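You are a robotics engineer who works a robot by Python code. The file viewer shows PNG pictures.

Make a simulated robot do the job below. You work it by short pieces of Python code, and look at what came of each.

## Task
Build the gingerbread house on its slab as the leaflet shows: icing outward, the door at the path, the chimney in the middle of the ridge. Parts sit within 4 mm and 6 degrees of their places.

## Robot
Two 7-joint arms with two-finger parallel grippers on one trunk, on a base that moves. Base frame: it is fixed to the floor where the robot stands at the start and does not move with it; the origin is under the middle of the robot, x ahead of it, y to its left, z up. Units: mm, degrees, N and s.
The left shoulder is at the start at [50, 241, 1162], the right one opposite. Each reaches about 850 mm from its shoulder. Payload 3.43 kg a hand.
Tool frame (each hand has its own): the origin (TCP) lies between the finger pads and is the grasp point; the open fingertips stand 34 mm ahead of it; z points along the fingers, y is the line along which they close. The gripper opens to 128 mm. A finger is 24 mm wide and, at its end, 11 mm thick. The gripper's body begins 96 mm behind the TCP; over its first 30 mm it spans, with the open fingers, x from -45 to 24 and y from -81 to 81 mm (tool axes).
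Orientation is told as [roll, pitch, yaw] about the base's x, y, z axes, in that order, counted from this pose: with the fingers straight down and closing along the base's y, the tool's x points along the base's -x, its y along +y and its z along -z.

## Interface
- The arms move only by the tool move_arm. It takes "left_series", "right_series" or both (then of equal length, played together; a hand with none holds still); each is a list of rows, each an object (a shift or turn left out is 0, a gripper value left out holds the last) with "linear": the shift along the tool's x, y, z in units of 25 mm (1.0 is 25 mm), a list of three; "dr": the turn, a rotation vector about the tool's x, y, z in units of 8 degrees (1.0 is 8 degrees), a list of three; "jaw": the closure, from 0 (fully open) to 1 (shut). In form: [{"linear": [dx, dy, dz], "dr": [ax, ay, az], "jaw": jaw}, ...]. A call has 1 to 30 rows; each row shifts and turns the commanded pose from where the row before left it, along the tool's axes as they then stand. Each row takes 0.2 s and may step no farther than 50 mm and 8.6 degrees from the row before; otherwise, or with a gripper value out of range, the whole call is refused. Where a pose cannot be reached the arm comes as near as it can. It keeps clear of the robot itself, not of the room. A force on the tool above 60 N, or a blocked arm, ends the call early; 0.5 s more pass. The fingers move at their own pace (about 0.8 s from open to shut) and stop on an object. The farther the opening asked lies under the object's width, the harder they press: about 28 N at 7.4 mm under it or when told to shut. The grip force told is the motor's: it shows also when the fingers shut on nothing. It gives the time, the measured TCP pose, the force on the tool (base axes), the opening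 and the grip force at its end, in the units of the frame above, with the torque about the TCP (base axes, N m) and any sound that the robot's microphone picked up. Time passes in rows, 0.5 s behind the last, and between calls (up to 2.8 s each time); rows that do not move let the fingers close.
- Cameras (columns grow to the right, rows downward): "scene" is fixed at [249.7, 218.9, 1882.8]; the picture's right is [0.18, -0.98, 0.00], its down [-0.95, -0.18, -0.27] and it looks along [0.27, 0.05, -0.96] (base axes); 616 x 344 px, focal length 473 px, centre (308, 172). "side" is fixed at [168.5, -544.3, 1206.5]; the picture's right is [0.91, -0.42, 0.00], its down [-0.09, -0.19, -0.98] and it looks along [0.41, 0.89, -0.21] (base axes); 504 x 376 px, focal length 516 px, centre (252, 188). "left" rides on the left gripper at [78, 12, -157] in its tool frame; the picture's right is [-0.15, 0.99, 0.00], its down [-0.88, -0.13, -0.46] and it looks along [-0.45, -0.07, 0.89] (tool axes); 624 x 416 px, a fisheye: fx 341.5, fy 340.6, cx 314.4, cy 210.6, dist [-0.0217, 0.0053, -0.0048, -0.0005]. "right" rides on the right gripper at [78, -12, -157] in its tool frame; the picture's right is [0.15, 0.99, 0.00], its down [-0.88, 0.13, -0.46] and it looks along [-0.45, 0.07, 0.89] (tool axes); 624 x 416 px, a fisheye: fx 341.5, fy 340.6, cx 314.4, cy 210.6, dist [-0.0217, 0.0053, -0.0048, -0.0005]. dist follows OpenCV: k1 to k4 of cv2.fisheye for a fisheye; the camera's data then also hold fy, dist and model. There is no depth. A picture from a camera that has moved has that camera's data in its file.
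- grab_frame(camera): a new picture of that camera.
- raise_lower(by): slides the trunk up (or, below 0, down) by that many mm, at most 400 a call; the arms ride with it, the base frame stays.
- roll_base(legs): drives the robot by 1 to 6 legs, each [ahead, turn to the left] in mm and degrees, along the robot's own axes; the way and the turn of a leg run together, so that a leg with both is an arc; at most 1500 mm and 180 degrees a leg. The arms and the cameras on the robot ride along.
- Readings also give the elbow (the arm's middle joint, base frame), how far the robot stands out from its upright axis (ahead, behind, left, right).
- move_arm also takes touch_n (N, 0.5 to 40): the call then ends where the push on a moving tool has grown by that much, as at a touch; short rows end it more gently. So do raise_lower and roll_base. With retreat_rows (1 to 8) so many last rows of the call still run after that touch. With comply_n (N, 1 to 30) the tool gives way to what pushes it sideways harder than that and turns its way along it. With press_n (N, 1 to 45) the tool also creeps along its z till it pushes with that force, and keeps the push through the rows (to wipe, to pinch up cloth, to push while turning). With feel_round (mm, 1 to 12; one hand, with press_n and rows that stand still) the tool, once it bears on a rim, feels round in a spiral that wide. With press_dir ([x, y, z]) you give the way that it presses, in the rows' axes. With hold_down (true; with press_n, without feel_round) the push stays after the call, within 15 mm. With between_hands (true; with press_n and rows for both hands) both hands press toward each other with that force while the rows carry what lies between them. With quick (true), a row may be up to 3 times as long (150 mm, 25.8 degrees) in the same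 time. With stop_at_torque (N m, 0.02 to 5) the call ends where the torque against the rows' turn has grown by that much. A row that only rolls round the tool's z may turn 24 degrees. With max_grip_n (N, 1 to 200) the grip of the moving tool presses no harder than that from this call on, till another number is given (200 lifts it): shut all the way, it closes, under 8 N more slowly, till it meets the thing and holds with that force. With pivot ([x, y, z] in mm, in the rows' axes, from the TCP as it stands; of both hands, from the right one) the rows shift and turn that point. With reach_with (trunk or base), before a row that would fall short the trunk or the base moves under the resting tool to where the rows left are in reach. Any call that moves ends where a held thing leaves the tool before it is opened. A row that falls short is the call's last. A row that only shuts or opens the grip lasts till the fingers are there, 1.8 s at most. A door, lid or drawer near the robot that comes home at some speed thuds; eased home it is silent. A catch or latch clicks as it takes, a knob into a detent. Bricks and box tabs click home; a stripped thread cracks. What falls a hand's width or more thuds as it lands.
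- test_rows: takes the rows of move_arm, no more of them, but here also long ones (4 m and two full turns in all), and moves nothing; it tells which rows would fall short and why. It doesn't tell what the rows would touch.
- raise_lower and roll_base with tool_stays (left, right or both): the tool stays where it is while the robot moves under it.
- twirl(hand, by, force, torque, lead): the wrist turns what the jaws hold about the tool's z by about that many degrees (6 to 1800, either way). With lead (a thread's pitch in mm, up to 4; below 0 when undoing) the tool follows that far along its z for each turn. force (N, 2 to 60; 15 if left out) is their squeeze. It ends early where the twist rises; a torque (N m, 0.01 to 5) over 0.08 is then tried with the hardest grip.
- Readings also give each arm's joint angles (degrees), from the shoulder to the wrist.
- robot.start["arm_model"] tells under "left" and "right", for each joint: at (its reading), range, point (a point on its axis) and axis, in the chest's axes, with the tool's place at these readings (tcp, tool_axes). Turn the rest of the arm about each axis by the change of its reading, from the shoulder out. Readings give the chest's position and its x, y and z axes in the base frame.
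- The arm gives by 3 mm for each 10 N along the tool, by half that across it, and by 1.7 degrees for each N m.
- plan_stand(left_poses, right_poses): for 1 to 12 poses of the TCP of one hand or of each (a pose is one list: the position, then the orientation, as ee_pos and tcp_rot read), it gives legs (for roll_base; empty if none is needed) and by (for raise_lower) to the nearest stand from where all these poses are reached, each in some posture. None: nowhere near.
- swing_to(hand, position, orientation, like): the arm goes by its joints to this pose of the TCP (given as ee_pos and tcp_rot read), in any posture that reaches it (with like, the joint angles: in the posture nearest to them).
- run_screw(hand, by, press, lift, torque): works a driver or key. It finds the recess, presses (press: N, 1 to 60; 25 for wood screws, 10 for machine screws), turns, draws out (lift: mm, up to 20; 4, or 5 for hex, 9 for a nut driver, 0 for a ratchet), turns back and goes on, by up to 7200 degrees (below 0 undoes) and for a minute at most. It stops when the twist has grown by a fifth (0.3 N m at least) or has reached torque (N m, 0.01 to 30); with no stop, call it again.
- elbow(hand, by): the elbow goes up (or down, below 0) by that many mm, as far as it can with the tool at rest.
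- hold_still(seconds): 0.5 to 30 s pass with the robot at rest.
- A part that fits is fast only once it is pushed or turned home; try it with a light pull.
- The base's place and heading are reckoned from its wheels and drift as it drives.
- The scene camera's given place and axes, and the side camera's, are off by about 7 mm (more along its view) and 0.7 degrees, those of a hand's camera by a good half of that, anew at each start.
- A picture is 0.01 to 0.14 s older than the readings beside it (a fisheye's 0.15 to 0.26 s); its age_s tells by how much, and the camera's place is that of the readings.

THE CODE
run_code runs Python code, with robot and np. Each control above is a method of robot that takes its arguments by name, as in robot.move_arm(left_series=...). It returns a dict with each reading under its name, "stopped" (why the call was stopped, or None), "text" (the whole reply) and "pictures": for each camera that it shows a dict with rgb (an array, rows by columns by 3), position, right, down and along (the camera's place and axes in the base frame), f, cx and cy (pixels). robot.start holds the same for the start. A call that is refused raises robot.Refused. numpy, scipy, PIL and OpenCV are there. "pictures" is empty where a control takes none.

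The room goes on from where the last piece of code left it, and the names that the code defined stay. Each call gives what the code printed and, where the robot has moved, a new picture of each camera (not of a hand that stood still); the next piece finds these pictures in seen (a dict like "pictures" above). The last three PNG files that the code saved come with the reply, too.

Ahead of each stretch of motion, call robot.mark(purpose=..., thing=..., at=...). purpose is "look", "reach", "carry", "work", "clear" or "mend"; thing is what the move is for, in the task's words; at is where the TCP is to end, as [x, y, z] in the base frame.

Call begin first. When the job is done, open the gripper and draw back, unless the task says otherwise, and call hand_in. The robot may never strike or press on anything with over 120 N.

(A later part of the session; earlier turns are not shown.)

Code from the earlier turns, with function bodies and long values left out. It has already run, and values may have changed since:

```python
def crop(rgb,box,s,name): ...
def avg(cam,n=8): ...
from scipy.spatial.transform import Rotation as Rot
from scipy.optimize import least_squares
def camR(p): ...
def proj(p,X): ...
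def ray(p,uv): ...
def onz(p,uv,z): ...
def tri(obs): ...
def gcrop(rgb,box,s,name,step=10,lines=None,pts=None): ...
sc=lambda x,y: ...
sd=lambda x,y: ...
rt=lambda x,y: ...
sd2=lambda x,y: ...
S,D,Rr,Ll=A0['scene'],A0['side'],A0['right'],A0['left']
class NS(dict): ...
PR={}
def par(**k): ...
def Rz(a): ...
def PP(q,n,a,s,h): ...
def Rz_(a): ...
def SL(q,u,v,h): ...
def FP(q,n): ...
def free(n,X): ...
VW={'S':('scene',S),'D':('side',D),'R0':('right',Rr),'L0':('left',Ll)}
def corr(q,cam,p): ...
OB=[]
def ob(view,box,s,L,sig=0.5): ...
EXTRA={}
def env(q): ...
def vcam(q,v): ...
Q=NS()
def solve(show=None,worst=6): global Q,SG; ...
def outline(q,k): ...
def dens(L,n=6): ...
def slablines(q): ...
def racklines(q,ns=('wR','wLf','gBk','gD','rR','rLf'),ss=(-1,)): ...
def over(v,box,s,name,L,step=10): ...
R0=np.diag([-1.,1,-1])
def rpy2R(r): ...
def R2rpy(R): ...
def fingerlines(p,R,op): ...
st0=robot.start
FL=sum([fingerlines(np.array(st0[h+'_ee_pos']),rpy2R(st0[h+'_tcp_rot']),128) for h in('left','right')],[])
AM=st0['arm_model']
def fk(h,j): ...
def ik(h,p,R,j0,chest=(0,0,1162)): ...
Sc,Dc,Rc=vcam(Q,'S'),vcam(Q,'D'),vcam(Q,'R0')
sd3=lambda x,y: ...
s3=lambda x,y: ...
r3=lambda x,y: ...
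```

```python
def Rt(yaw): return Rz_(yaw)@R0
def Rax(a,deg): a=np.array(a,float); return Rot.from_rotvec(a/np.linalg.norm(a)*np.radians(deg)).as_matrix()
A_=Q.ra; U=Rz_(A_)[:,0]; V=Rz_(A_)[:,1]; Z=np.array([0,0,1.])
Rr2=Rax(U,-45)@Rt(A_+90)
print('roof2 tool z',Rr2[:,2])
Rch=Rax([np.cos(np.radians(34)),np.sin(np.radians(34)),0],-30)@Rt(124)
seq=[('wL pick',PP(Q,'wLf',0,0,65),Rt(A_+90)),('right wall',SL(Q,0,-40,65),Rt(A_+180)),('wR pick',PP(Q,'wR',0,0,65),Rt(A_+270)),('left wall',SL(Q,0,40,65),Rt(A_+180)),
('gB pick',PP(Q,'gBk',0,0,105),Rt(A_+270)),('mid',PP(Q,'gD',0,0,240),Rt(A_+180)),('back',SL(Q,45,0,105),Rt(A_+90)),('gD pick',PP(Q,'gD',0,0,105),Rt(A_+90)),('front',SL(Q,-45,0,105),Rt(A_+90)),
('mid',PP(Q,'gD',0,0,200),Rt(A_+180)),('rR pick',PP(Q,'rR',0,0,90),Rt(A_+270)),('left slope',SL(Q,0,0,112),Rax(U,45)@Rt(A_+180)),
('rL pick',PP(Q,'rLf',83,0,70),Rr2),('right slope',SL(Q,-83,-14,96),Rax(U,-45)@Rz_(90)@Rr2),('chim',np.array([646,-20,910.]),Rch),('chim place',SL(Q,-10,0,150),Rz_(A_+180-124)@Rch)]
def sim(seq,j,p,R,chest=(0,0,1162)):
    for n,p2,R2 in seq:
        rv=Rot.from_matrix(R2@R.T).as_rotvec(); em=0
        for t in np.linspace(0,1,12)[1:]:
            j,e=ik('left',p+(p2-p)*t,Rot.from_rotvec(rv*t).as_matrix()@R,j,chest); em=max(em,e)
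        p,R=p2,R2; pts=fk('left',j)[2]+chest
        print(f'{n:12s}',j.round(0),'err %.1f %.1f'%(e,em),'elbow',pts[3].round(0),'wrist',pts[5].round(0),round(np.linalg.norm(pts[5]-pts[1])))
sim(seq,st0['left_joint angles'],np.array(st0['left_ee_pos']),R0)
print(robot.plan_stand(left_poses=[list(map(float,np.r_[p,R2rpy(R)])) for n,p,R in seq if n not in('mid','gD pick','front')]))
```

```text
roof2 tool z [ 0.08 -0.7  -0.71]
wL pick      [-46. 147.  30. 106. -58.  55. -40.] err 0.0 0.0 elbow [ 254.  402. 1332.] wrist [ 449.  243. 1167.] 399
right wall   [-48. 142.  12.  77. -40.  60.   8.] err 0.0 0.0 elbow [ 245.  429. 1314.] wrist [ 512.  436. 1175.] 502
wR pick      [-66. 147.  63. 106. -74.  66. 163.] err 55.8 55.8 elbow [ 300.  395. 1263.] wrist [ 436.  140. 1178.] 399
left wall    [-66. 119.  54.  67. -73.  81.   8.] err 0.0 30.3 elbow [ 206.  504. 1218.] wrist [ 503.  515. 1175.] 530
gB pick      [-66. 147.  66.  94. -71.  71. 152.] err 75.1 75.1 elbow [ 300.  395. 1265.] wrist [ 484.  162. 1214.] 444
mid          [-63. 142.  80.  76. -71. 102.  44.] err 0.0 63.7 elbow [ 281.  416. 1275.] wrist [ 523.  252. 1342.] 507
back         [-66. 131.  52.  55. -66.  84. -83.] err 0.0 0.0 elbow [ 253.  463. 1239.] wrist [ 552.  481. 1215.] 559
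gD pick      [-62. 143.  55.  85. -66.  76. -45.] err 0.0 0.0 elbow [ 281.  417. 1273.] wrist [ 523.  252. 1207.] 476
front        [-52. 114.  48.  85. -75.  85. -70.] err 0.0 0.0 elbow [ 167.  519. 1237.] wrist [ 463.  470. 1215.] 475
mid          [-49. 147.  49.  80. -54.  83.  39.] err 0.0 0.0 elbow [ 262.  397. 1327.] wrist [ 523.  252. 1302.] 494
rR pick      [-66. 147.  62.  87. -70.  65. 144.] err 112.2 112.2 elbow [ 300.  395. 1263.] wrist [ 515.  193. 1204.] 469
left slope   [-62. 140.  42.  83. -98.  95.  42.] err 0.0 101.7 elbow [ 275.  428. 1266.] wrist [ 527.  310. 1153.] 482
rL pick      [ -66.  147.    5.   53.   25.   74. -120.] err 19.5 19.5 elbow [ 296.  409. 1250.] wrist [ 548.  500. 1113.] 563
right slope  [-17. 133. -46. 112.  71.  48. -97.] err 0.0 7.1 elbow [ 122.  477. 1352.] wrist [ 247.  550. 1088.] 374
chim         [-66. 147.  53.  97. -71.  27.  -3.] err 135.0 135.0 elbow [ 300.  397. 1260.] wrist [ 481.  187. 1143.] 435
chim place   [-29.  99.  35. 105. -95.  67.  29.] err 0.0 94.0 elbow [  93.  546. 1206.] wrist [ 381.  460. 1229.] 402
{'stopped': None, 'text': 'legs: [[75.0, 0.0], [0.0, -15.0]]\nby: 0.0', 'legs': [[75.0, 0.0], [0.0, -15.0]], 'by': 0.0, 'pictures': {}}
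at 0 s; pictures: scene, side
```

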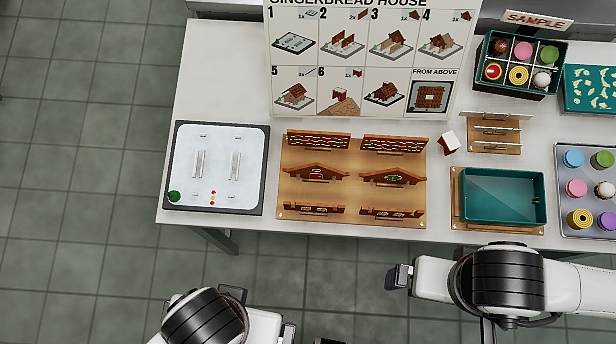

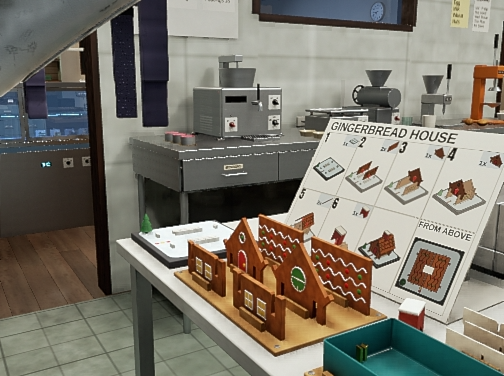

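```python
j1,e=ik('left',seq[0][1],seq[0][2],[100,40,-110,106,-80,70,-20]); print(j1,e)
sim(seq,j1,seq[0][1],seq[0][2])
lo,hi=np.array(AM['left']['range']).T
def best(p,R,j0):
    def f(j):
        P_,R_,_=fk('left',j); m=np.minimum(j-lo,hi-j); return np.r_[P_+[0,0,1162]-p,300*Rot.from_matrix(R_@R.T).as_rotvec(),0.02*np.maximum(50-m,0)]
    s=least_squares(f,np.clip(j0,lo+1,hi-1),bounds=(lo,hi)); return s.x,np.linalg.norm(s.fun[:6])
j=j1
for n,p,R in seq:
    j,e=best(p,R,j); print(n,j.round(0),round(e,1),(fk('left',j)[2][3]+[0,0,1162]).round(0))
```

```text
[ 107.3    50.17 -111.25  106.05  -81.46   79.59  -30.23] 0.0018294296570449111
wL pick      [ 107.   50. -111.  106.  -81.   80.  -30.] err 0.0 0.0 elbow [ 255.  467. 1218.] wrist [ 449.  243. 1167.] 399
right wall   [ 109.   59. -116.   77.  -79.   83.   22.] err 0.0 0.0 elbow [ 220.  497. 1210.] wrist [ 512.  436. 1175.] 502
wR pick      [ 110.   21. -115.   93.  -72.   72.  162.] err 0.0 0.0 elbow [ 332.  333. 1254.] wrist [ 468.   79. 1167.] 448
left wall    [ 109.   62. -117.   67.  -78.   84.    9.] err 0.0 0.0 elbow [ 204.  508. 1205.] wrist [ 503.  515. 1175.] 530
gB pick      [ 110.   15. -115.   72.  -65.   79.  147.] err 0.0 0.0 elbow [ 339.  303. 1258.] wrist [ 543.   88. 1207.] 518
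mid          [ 119.   37. -104.   76.  -69.  100.   44.] err 0.0 0.0 elbow [ 277.  414. 1285.] wrist [ 523.  252. 1342.] 507
back         [ 104.   52. -106.   55.  -80.   91.  -81.] err 0.0 0.0 elbow [ 252.  473. 1207.] wrist [ 552.  481. 1215.] 559
gD pick      [ 105.   42. -104.   85.  -79.   87.  -42.] err 0.0 0.0 elbow [ 286.  435. 1220.] wrist [ 523.  252. 1207.] 476
front        [ 110.   70. -107.   85.  -84.   93.  -69.] err 0.0 0.0 elbow [ 168.  526. 1199.] wrist [ 463.  470. 1215.] 475
mid          [ 116.   39. -105.   80.  -71.   95.   45.] err 0.0 0.0 elbow [ 279.  423. 1268.] wrist [ 523.  252. 1302.] 494
rR pick      [ 101.    4. -113.   41.  -66.   84.  130.] err 0.0 0.0 elbow [ 356.  245. 1213.] wrist [ 617.   97. 1192.] 586
left slope   [ 118.   40. -137.   83.  -99.   96.   42.] err 0.0 0.0 elbow [ 275.  430. 1263.] wrist [ 527.  310. 1153.] 482
rL pick      [  88.   47. -101.   40.  -36.   84.  -97.] err 0.0 0.0 elbow [ 277.  453. 1149.] wrist [ 569.  508. 1103.] 587
right slope  [ 78. 111. -96. 112. -35.  27. -14.] err 0.0 0.0 elbow [ -39.  538. 1179.] wrist [ 247.  550. 1088.] 374
chim         [ 85.  11. -89.  56. -88.  57. -12.] err 0.0 0.0 elbow [ 357.  279. 1133.] wrist [ 580.   78. 1114.] 557
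chim place   [ 100.   85.  -88.  105. -100.   74.   28.] err 0.0 0.0 elbow [  99.  548. 1171.] wrist [ 381.  460. 1229.] 402
wL pick [ 103.   51. -106.  106.  -84.   82.  -30.] 0.0 [ 256.  470. 1205.]
right wall [ 101.   60. -104.   77.  -84.   87.   23.] 0.0 [ 219.  500. 1191.]
wR pick [ 107.   22. -111.   93.  -75.   75.  163.] 0.0 [ 334.  338. 1241.]
left wall [ 100.   64. -104.   67.  -84.   88.   10.] 0.0 [ 203.  511. 1185.]
gB pick [ 107.   16. -110.   72.  -70.   82.  148.] 0.0 [ 342.  309. 1244.]
mid [ 123.   37. -110.   76.  -65.   97.   43.] 0.0 [ 272.  411. 1297.]
back [ 104.   52. -105.   55.  -81.   91.  -81.] 0.0 [ 252.  473. 1206.]
gD pick [ 107.   42. -107.   85.  -77.   85.  -42.] 0.0 [ 285.  434. 1227.]
front [ 108.   70. -105.   85.  -84.   93.  -69.] 0.0 [ 168.  526. 1196.]
mid [ 119.   39. -110.   80.  -68.   93.   44.] 0.0 [ 275.  420. 1280.]
rR pick [  98.    5. -104.   41.  -75.   88.  131.] 0.0 [ 358.  249. 1200.]
left slope [ 106.   46. -116.   83. -112.  107.   39.] 0.0 [ 270.  453. 1215.]
rL pick [  87.   47. -100.   40.  -37.   84.  -97.] 0.0 [ 277.  453. 1148.]
right slope [ 70. 111. -90. 112. -28.  26. -20.] 0.0 [ -34.  539. 1193.]
chim [ 85.  11. -90.  56. -88.  57. -12.] 0.0 [ 357.  279. 1134.]
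chim place [109.  84. -98. 105. -99.  73.  29.] 0.0 [  98.  548. 1175.]
at 0 s; pictures: none, as the robot has not moved
```

```python
pA=PP(Q,'wLf',0,0,0); pA[2]=1075; RA=Rt(Q.ra+90)
jA,e=best(pA,RA,j1); print(jA,e)
j0=np.array(st0['left_joint angles'])
for t in np.linspace(0,1,11):
    p,R,pts=fk('left',j0+(jA-j0)*t); print((p+[0,0,1162]).round(0),R[:,2],(pts[3]+[0,0,1162]).round(0))
```

```text
[ 124.12   47.37 -108.3    99.27  -66.61   93.95  -34.27] 0.0020583838996352318
[ 207.  310. 1188.] [ 0. -0. -1.] [ -23.  484. 1341.]
[ 225.  330. 1182.] [ 0.06 -0.17 -0.98] [ -27.  511. 1295.]
[ 246.  342. 1169.] [ 0.1  -0.32 -0.94] [ -17.  531. 1251.]
[ 272.  344. 1152.] [ 0.1  -0.43 -0.89] [   6.  544. 1213.]
[ 300.  334. 1135.] [ 0.08 -0.51 -0.86] [  41.  551. 1185.]
[ 329.  315. 1118.] [ 0.03 -0.55 -0.84] [  81.  550. 1169.]
[ 357.  289. 1104.] [-0.02 -0.53 -0.85] [ 125.  543. 1167.]
[ 381.  263. 1091.] [-0.06 -0.47 -0.88] [ 166.  529. 1179.]
[ 403.  243. 1080.] [-0.07 -0.36 -0.93] [ 201.  509. 1205.]
[ 425.  235. 1073.] [-0.06 -0.2  -0.98] [ 226.  485. 1240.]
[ 449.  243. 1075.] [ 0. -0. -1.] [ 239.  456. 1282.]
at 0 s; pictures: none, as the robot has not moved
```

```python
fl=lambda a:[float(x) for x in a]
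robot.mark(purpose='reach',thing='side wall',at=fl(PP(Q,'wLf',0,0,64)))
ST=robot.swing_to(hand='left',position=fl(pA),orientation=fl(R2rpy(RA)),like=fl(jA))
print(ST['text'])
def view(n,cam='left',k=4,sig=(0.35,0.06)):
    VW[n]=(cam,avg(cam,k))
    if cam=='left': par(**{f'{n}_e{i}':(0,sig[0] if i<3 else sig[1]) for i in range(6)})
view('L1')
over('L1',(0,0,624,330),2.4,'a.png',racklines(Q)+slablines(Q),50)
```

```text
time: 4.2
left_ee_pos: [448.6, 242.0, 1075.5]
left_tcp_rot: [0.1, 0.0, 96.8]
left_wrist_force: [-0.3, -0.2, 0.2]
left_wrist_torque: [-0.01, 0.01, 0.01]
left_opening: 127.9
left_gripper_force: 0.0
left_joint angles: [126.3, 46.7, -111.3, 98.9, -65.1, 92.6, -35.0]
left_elbow: [237.8, 456.3, 1286.8]
right_ee_pos: [302.5, 35.6, 1194.5]
right_tcp_rot: [0.0, -0.1, 0.0]
right_wrist_force: [0.3, 0.8, -0.3]
right_wrist_torque: [0.0, 0.02, -0.02]
right_opening: 127.8
right_gripper_force: 0.0
right_joint angles: [122.5, 4.9, -73.4, 89.4, -56.2, 106.9, -85.5]
right_elbow: [310.1, -248.8, 1331.9]
trunk travel left (down, up): [-333.0, 68.0]
robot x, y, heading: [-0.8, 2.1, 0.1]
stands out: [531.0, 280.0, 525.0, 307.0]
chest position: [-0.3, -0.1, 1161.7]
chest axes: [[1.0, 0.0, 0.0], [0.0, 1.0, 0.0001], [0.0, -0.0001, 1.0]]
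at 4 s; pictures: scene, left, side, a.png
```

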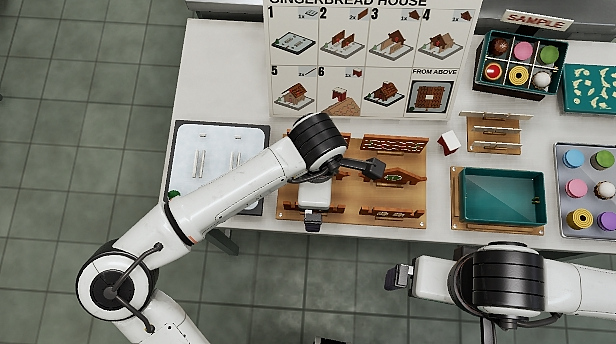

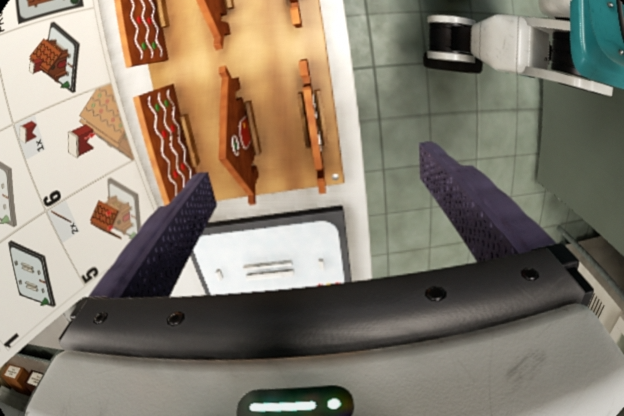

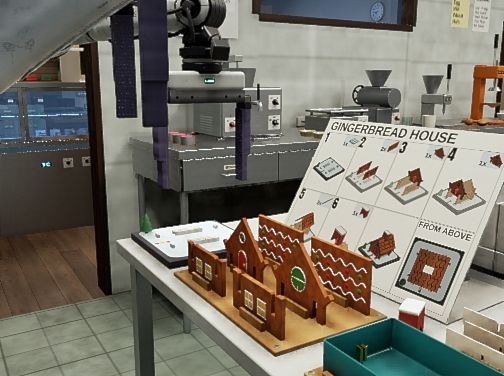

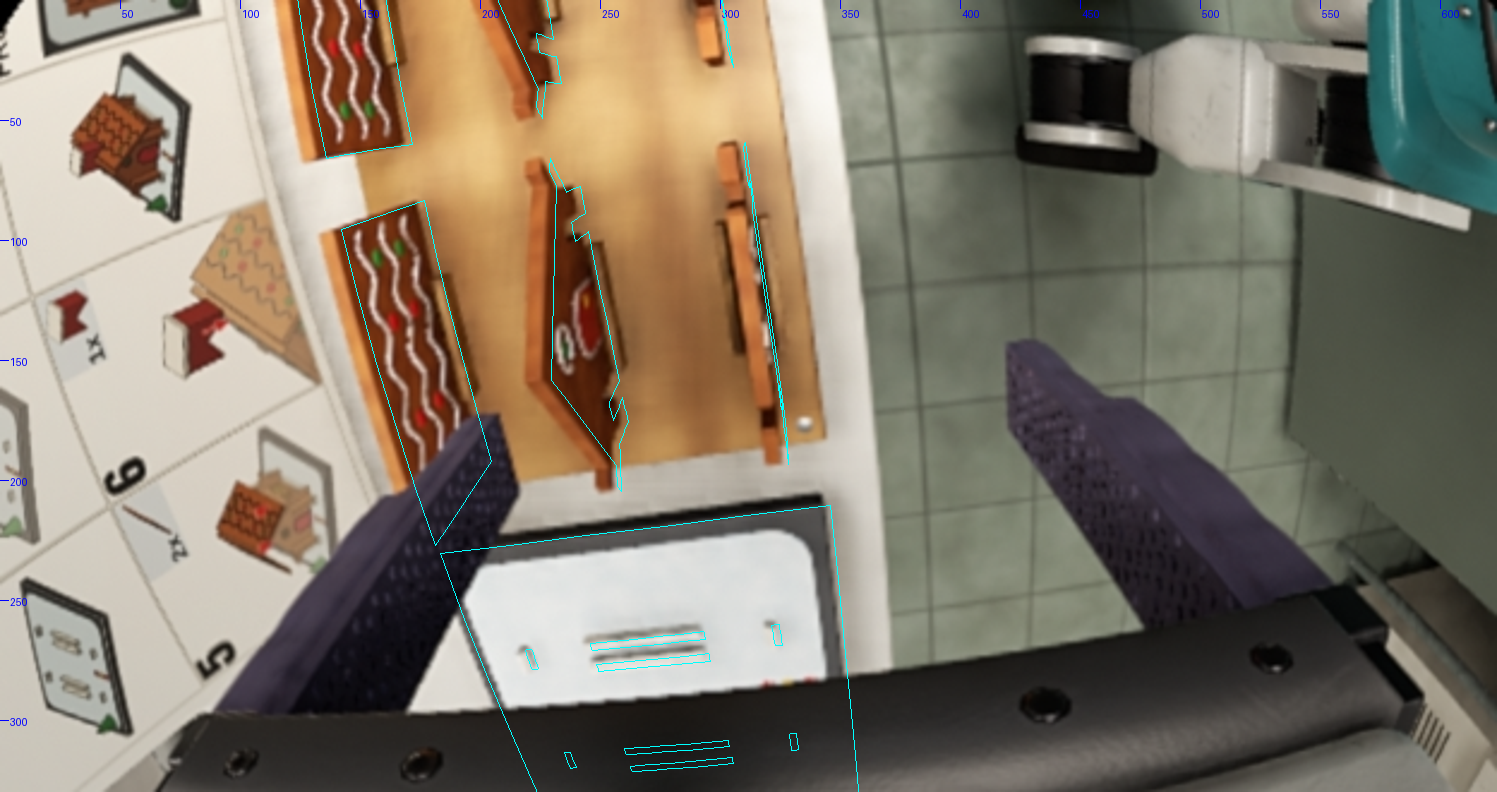

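```python
im=VW['L1'][1]['rgb']
gcrop(im,(115,10,355,215),6,'a.png')
gcrop(im,(175,135,445,295),5.5,'b.png')
D1=avg('side',4); gcrop(D1['rgb'],(105,90,265,200),8,'c.png')
def toolpose(p):
    Rc=np.array([[-0.1473,0.9891,0],[-0.8805,-0.1311,-0.4555],[-0.4505,-0.0671,0.8903]]).T
    return Rc
for v,s in(('L0',st0),('L1',ST)):
    p=VW[v][1]; R=rpy2R(s['left_tcp_rot']); print(R.T@(p['position']-s['left_ee_pos']), (R.T@camR(p)).T.ravel()*100)
for i in range(3):
    g=robot.grab_frame(camera='left'); print(g['pictures']['left']['position'],g['pictures']['left']['along']*100,list(g.keys()))
```

```text
[  76.45   11.8  -155.25] [-14.9   98.88   0.18 -87.88 -13.16 -45.87 -45.33  -6.99  88.86]
[  76.08    9.14 -155.18] [-14.7   98.91   0.08 -87.99 -13.04 -45.7  -45.19  -6.79  88.95]
[ 448.8  165.4 1230.7] [  1.24  45.66 -88.96] ['stopped', 'text', 'taken', 'pictures']
[ 448.8  165.4 1230.7] [  1.24  45.66 -88.96] ['stopped', 'text', 'taken', 'pictures']
[ 448.8  165.4 1230.7] [  1.24  45.66 -88.96] ['stopped', 'text', 'taken', 'pictures']
at 4 s; pictures: a.png, b.png, c.png
```

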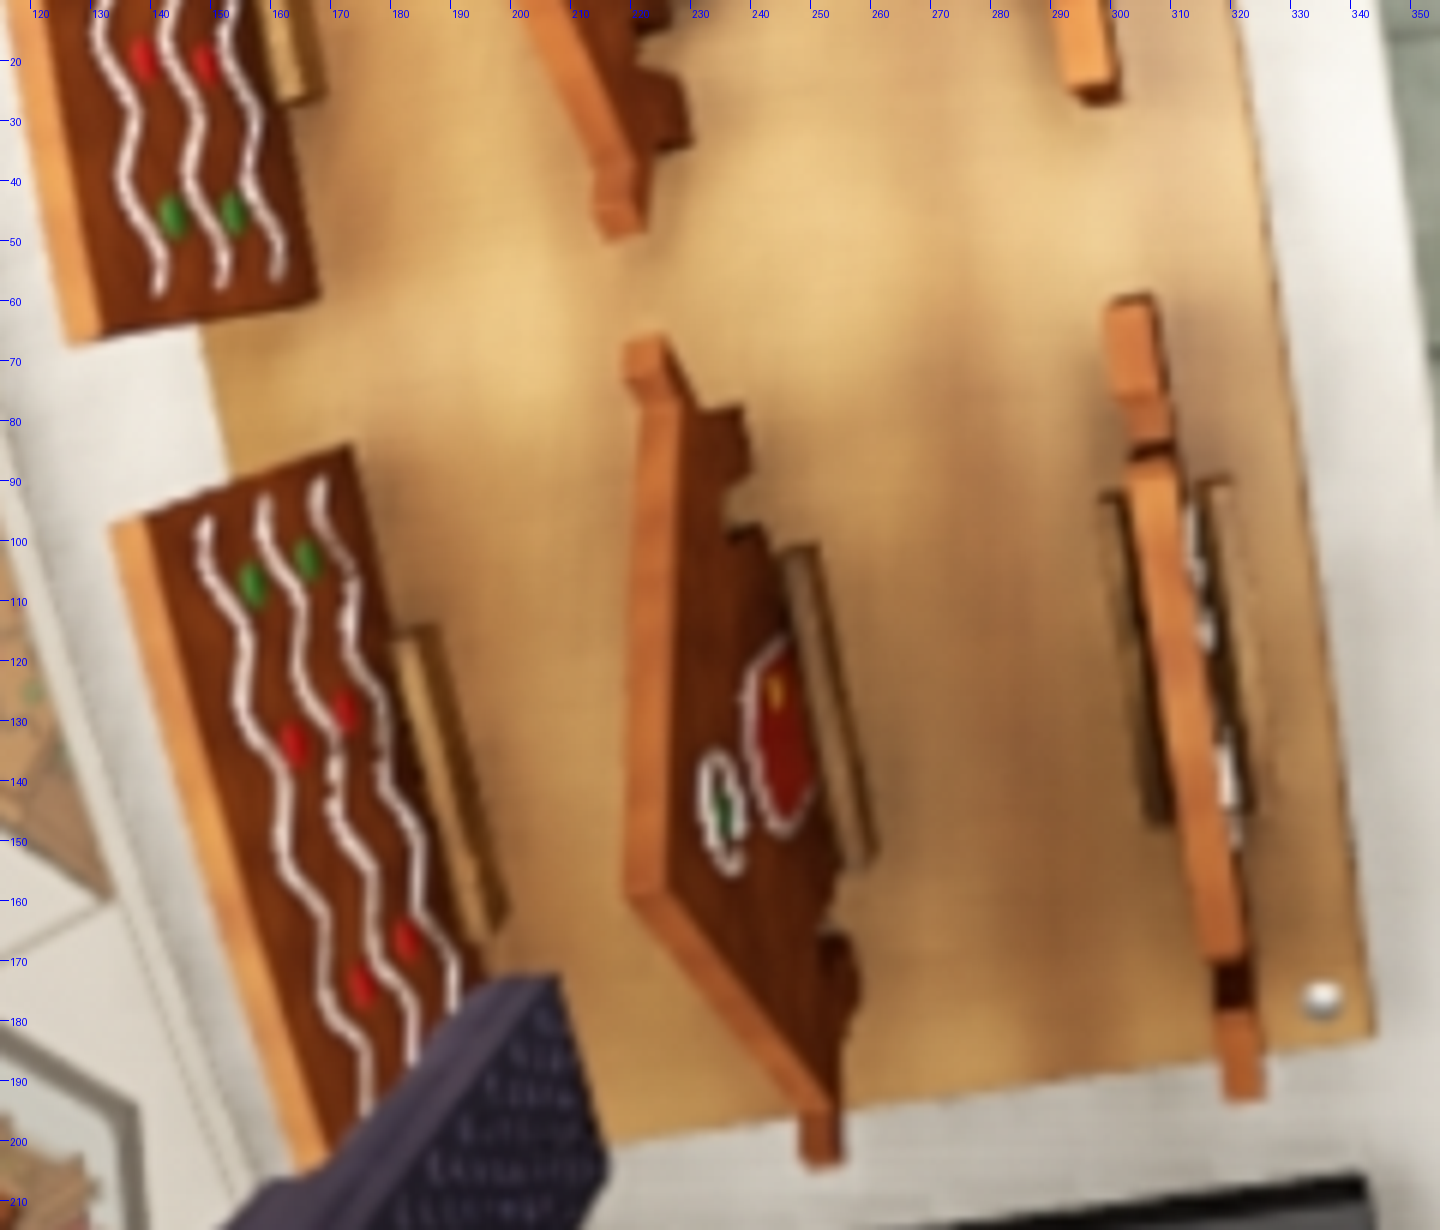

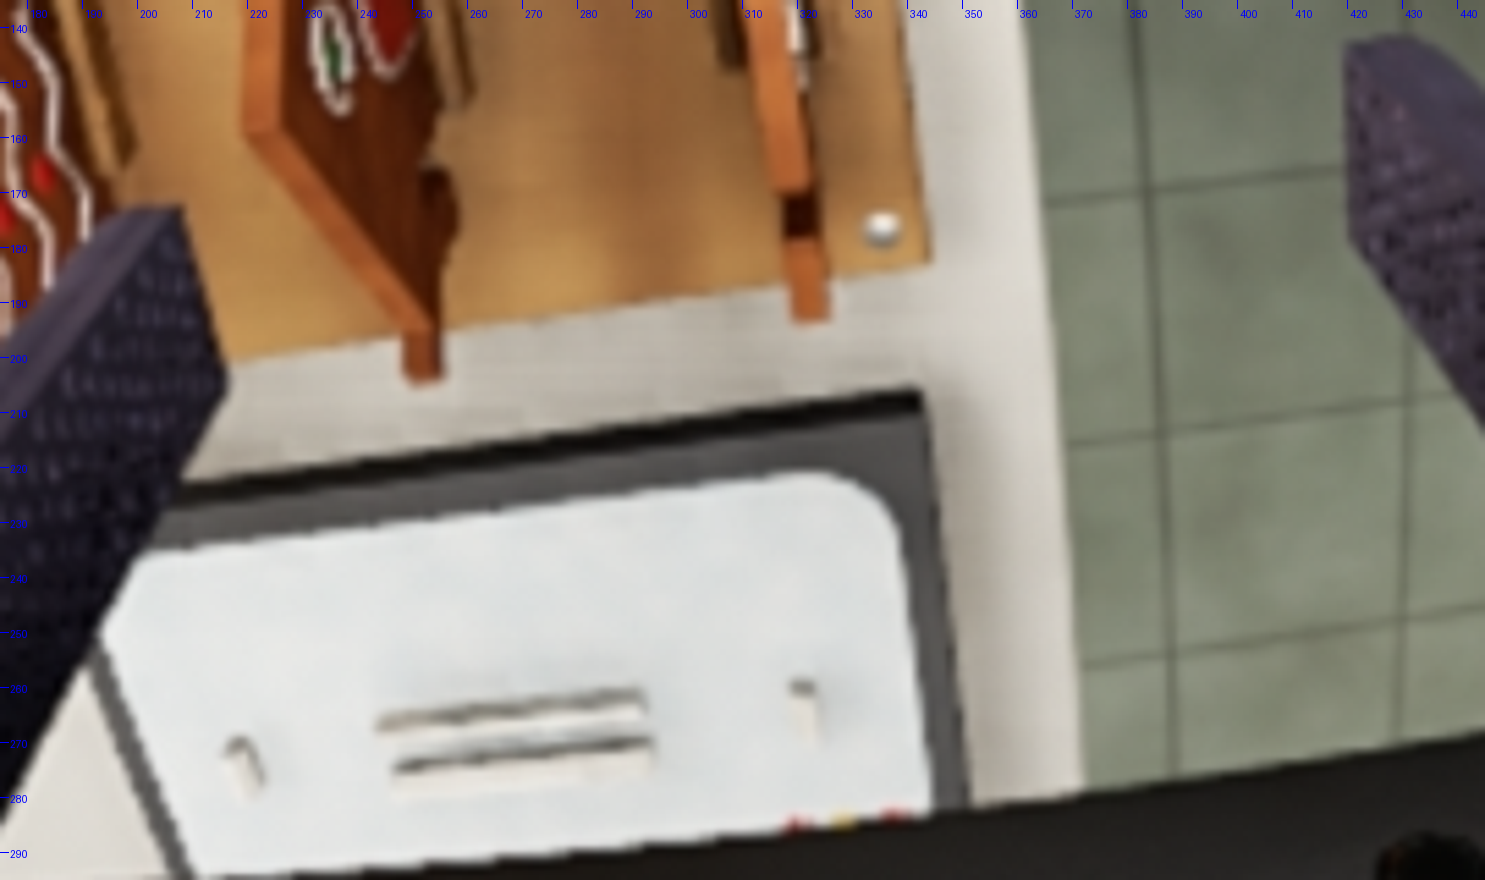

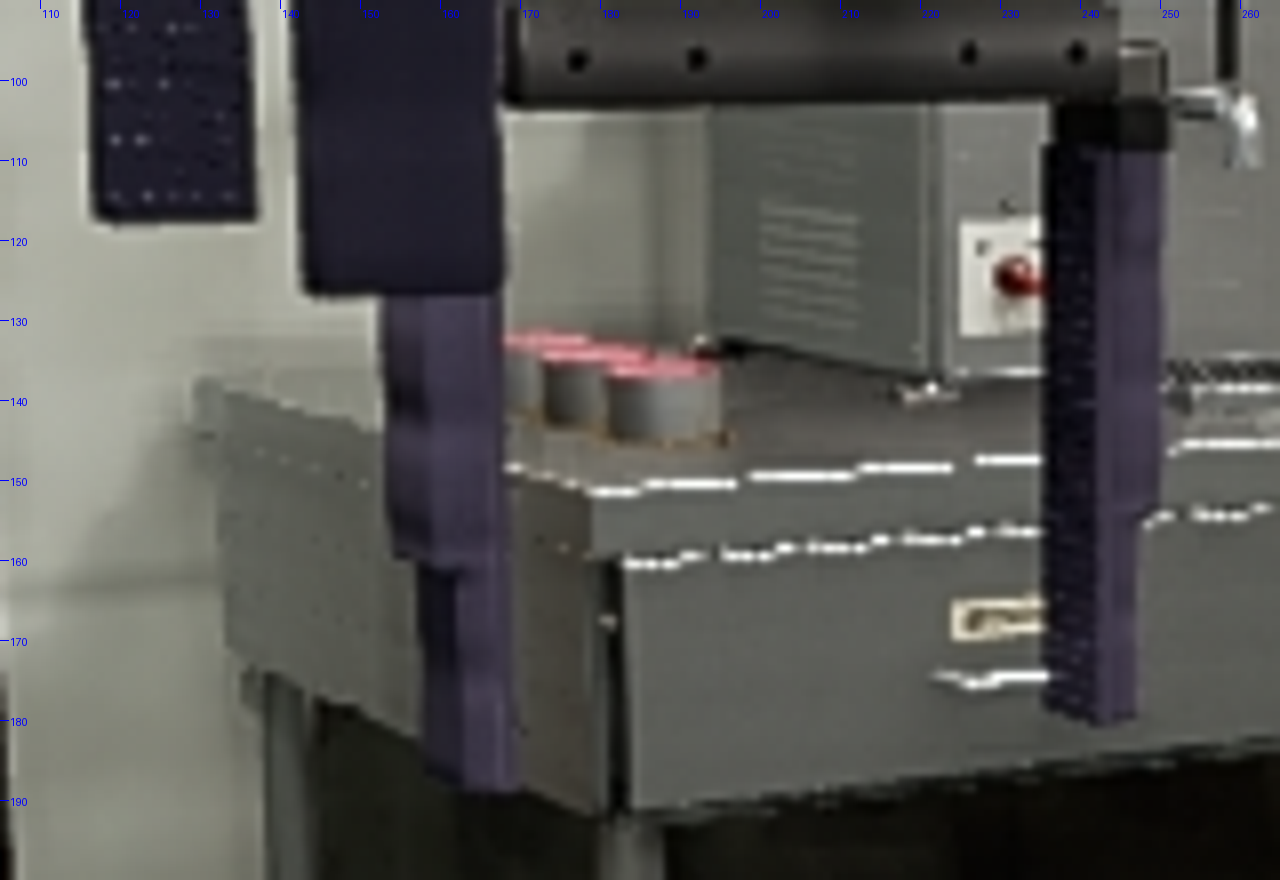

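```python
MNT=np.array([78,12,-157.]); RM=camR(dict(right=[-.148,.989,0],down=[-.880,-.1317,-.456],along=[-.451,-.0675,.890]))
RAW={}
def usetcp(n,s):
    p=VW[n][1]; RAW[n]=(dict(p),s); R=rpy2R(s['left_tcp_rot']); o=dict(p); o['position']=np.array(s['left_ee_pos'])+R@MNT; o['right'],o['down'],o['along']=(R@RM).T; VW[n]=('left',o)
    par(**{f'{n}_e{i}':(0,0.7 if i<3 else 0.1) for i in range(6)})
usetcp('L0',st0); usetcp('L1',ST)
def view(n,k=3): VW[n]=('left',avg('left',k)); usetcp(n,ST)
def toolview(n,rgb):
    o=dict(VW['L1'][1]); o['position']=MNT.copy(); o['right'],o['down'],o['along']=RM.T; o['rgb']=rgb; VW[n]=('left',o)
toolview('T',im)
par(fw=(11.5,.5),fz=(33.5,.7))
ob('T',(175,135),5.5,[("[fw,-63.95,fz]",181,205),("[-fw,-63.95,fz]",232,378),("[fw,63.95,fz]",1343,42),("[-fw,63.95,fz]",1349,240)])
ob('L1',(115,10),6,[("P('wLf',-wL,1,wH)",1104,306),("P('wLf',-wL,-1,wH)",1150,301),("P('wLf',wL,1,wH)",1224,1105),("P('wLf',wL,-1,wH)",1267,1101),("P('wR',wL,1,wH)",1067,91),("P('wR',wL,-1,wH)",1113,83),
("P('gD',0,1,gH)",622,896),("P('gD',0,-1,gH)",667,889),("P('gD',-gna,-1,gnh)",681,402),("P('gD',-gna,1,gnh)",640,408),("P('gD',-gB,-1,0)",742,405),("P('gBk',gB,-1,0)",692,146),
("P('rR',rL,1,rW)",66,346),("P('rR',rL,-1,rW)",102,339),("P('rR',rL,-1,0)",322,299),("P('rLf',-rL,1,rW)",108,525),("P('rLf',-rL,-1,rW)",145,514),("P('rLf',-rL,-1,0)",352,441),("F('sNL')",1322,1001)])
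ob('L1',(175,135),5.5,[("B(-sh,-sv,-ice)",926,411),("B(-sh,-sv,zt-zs)",920,387),("B(rl,-ry-rg,rh)",381,737),("B(-rl,-ry-rg,rh)",646,711),("B(rl,-ry+rg,rh)",395,788),("B(-rl,-ry+rg,rh)",656,760),("B(-st,-ry,sth)",806,720),("B(st,-ry,sth)",248,776)],0.7)
def tp(s,h,x): return str(fl((np.array(s[h+'_ee_pos'])+rpy2R(s[h+'_tcp_rot'])@np.array(x)).round(2)))
ob('D',(105,90),8,[(tp(ST,'left',[12,64,34]),521,791),(tp(ST,'left',[12,-64,34]),1097,727),(tp(ST,'left',[-12,-64,34]),1043,710),(tp(ST,'right',[0,64,34]),178,221),(tp(ST,'right',[0,-75,34]),404,296)],1.0)
solve()
over('L1',(100,0,440,300),4,'a.png',racklines(Q)+slablines(Q),50)
def rows_for(wps,p0=None,R0_=None,j0=None,step=40,ang=7.5):
    "wps: list of (p,R,jaw or None[,step])"
    p=CP.copy() if p0 is None else p0; R=CR.copy() if R0_ is None else R0_; jw=CJ if j0 is None else j0; rows=[]
    for w in wps:
        p2,R2,j2=w[:3]; sp=w[3] if len(w)>3 else step
        rv=Rot.from_matrix(R2@R.T).as_rotvec(); n=max(1,int(np.ceil(max(np.linalg.norm(p2-p)/sp,np.degrees(np.linalg.norm(rv))/ang)-1e-6)))
        pa,Ra=p,R
        for i in range(1,n+1):
            pb=p+(p2-p)*i/n; Rb=Rot.from_rotvec(rv*i/n).as_matrix()@R
            r=dict(linear=fl(Ra.T@(pb-pa)/25),dr=fl(np.degrees(Rot.from_matrix(Ra.T@Rb).as_rotvec())/8))
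            if j2 is not None: r['jaw']=float(jw+(j2-jw)*i/n)
            rows.append(r); pa,Ra=pb,Rb
        p,R=np.array(p2,float),R2
        if j2 is not None: jw=j2
    return rows
CP,CR,CJ=pA.copy(),RA.copy(),0.
jaw=lambda mm:1-mm/128
def test(wps): 
    r=robot.test_rows(left_series=rows_for(wps,step=400,ang=60)); print(r['text'])
up=lambda p,z:np.array([p[0],p[1],z],float)
test([(PP(Q,'wLf',0,0,64),Rt(Q.ra+90),None),(PP(Q,'wLf',0,0,170),Rt(Q.ra+90),None),(SL(Q,0,-40,64),Rt(Q.ra+180),None),(SL(Q,0,-40,170),Rt(Q.ra+180),None),(PP(Q,'wR',0,0,170),Rt(Q.ra+270),None),(PP(Q,'wR',0,0,64),Rt(Q.ra+270),None)])
```

```text
rms {'S': 0.23, 'D': 0.23, 'R0': 0.33, 'L0': 0.29, 'L1': 0.27, 'T': 0.43}
   R0 P('wLf',-wL,-1,wH) [ 0.97 -0.34]
   R0 P('gBk',-gea,-1,geh) [-0.07 -1.01]
   T [-fw,-63.95,fz] [0.15 0.85]
   R0 P('gBk',0,-1,gH) [-0.07  0.84]
   R0 P('rLf',-rL,-1,rW) [ 0.8  -0.19]
   S B(-rl,ry-rg,rh) [-0.27  0.72]
ra=6.82±0.20; zr=868.18±1.27; t=6.47±0.17; wL=64.75±0.26; wH=58.21±0.47; ws=44.78±0.35; wsw=4.44±0.49; wsh=27.86±0.46; gH=104.68±0.63; gB=57.58±0.33; gs=40.70±0.58; gsw=4.23±0.52; gsh=29.60±0.50; gna=61.82±0.39; gnh=42.46±0.51; gea=73.32±0.41; geh=44.14±0.45; guh=27.29±0.62; rL=67.65±0.30; rW=84.40±0.55; wR_x=469.47±0.78; wR_y=81.88±0.84; wR_l=-0.13±0.32; wR_a=0.18±0.19; wLf_x=449.83±0.71; wLf_y=243.98±0.78; wLf_l=0.03±0.32; wLf_a=-0.13±0.19; gBk_x=543.81±0.96; gBk_y=90.68±0.88; gBk_l=0.03±0.28; gBk_a=0.00±0.20; gD_x=524.11±0.87; gD_y=252.95±0.83; gD_l=-0.04±0.25; gD_a=-0.01±0.22; rR_x=617.82±1.19; rR_y=99.47±0.92; rR_l=-0.07±0.30; rR_a=0.01±0.21; rLf_x=598.20±1.09; rLf_y=261.78±0.91; rLf_l=0.01±0.32; rLf_a=-0.05±0.22; sx=507.37±0.96; sy=475.16±1.25; sa=6.74±0.18; zs=876.50±1.33; sh=103.92±0.55; sv=109.33±0.55; ice=2.66±0.66; ry=39.94±0.35; rg=7.43±0.34; rl=31.52±0.35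; rh=8.09±0.94; st=68.38±0.53; sth=7.10±1.08; d0=-86.09±0.70; d1=-73.91±0.70; d2=-61.60±0.70; zt=860.74±1.54; scene_t0=2.52±2.79; scene_r0=0.03±0.16; scene_t1=0.43±2.89; scene_r1=-0.22±0.15; scene_t2=-6.53±2.68; scene_r2=-0.15±0.13; side_t0=5.82±1.66; side_r0=0.04±0.10; side_t1=-1.28±1.28; side_r1=-0.30±0.12; side_t2=11.31±2.97; side_r2=-0.29±0.12; left_t0=-0.64±0.55; left_r0=-0.36±0.14; left_t1=4.12±0.62; left_r1=0.10±0.13; left_t2=4.03±0.68; left_r2=-0.26±0.11; right_t0=3.73±1.49; right_r0=0.13±0.15; right_t1=-0.45±1.40; right_r1=-0.32±0.14; right_t2=5.10±1.49; right_r2=0.07±0.12; sNR_0=462.97±1.01; sNR_1=7.51±1.17; sNR_2=867.71±1.44; sNL_0=426.01±0.80; sNL_1=314.37±0.98; sNL_2=867.59±1.44; sFR_0=645.53±17.34; sFR_1=33.70±21.16; sFR_2=865.06±12.68; tc_0=359.50±1.43; tc_1=583.99±3.91; tc_2=857.01±2.44; L1_e0=0.24±0.59; L1_e1=-0.17±0.63; L1_e2=0.15±0.60; L1_e3=-0.01±0.09; L1_e4=-0.00±0.09; L1_e5=-0.00±0.09; L0_e0=0.05±0.66; L0_e1=-0.11±0.65; L0_e2=0.21±0.66; L0_e3=-0.01±0.09; L0_e4=-0.03±0.09; L0_e5=0.01±0.08; fw=11.32±0.19; fz=33.18±0.63
every row is in reach
at 4 s; pictures: scene, side, a.png
```

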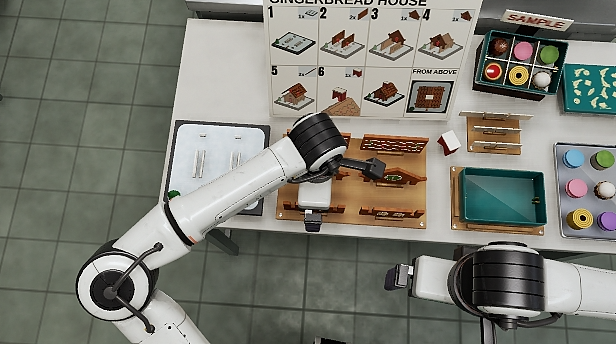

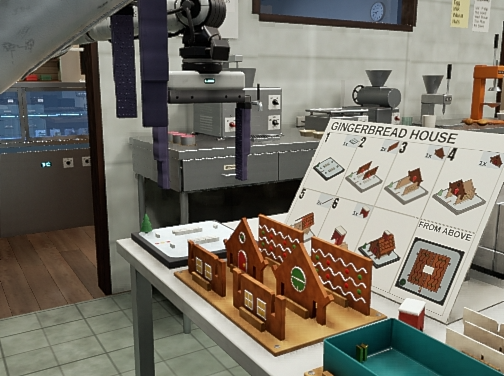

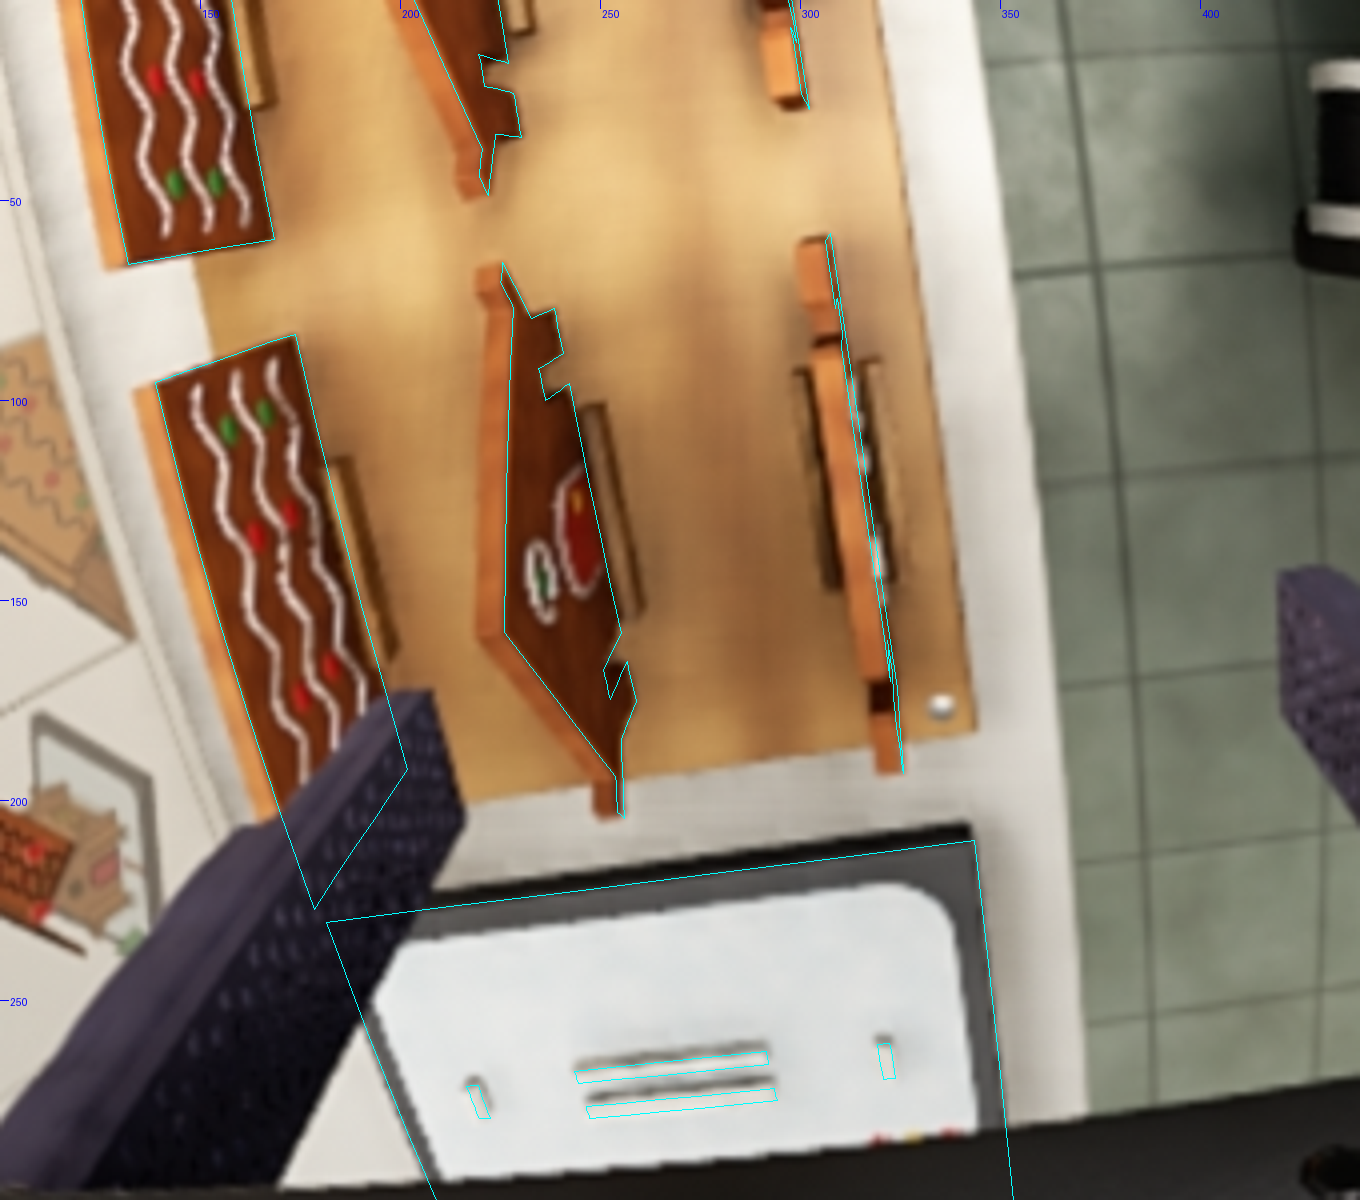

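```python
def go(wps,step=40,ang=7.5,jaw_now=None,**kw):
    global ST,CP,CR,CJ
    rows=rows_for(wps,step=step,ang=ang)
    if jaw_now is not None:
        for r in rows: r['jaw']=float(jaw_now)
    ST=robot.move_arm(left_series=rows,**kw)
    for r in rows: CJ=r.get('jaw',CJ)
    CP,CR=np.array(wps[-1][0],float),wps[-1][1]
    rep(len(rows))
def rep(n=0):
    print(n,'rows; stopped:',ST['stopped'],'| t',ST['time'],'pos',ST['left_ee_pos'],'rot',ST['left_tcp_rot'],'\n err',np.array(ST['left_ee_pos'])-CP,np.degrees(Rot.from_matrix(rpy2R(ST['left_tcp_rot'])@CR.T).as_rotvec()),'F',ST['left_wrist_force'],'T',ST['left_wrist_torque'],'open',ST['left_opening'],ST['left_gripper_force'],'\n j',ST['left_joint angles'],'chest',ST['chest position'],ST['robot x, y, heading'])
    ex=[l for l in ST['text'].split('\n') if not l.startswith(('time','left_','right_','trunk travel','robot x','stands','chest'))]
    if ex: print(ex)
Rg=Rt(Q.ra+90)
go([(PP(Q,'wLf',0,0,165),Rg,None,9),(PP(Q,'wLf',0,0,104),Rg,None,21)],jaw_now=jaw(30))
view('L2')
over('L2',(60,0,440,310),3.8,'a.png',racklines(Q,ss=(-1,1))+slablines(Q),50)
gcrop(VW['L2'][1]['rgb'],(160,10,400,290),5,'b.png')
```

```text
8 rows; stopped: None | t 6.2 pos [451.7, 245.2, 969.8] rot [0.2, 0.0, 96.8] 
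 err [ 1.81  1.22 -2.38] [-0.02  0.2  -0.02] F [-0.3, 0.3, 0.2] T [0.02, -0.03, 0.01] open 29.7 0.1 
 j [116.7, 48.6, -116.4, 104.6, -74.3, 80.5, -32.5] chest [-0.3, -0.0, 1161.9] [-0.8, 2.1, 0.1]
["left joints allow a turn about the tool's z of: [140.0, -210.0]"]
at 6 s; pictures: scene, left, side, a.png, b.png
```

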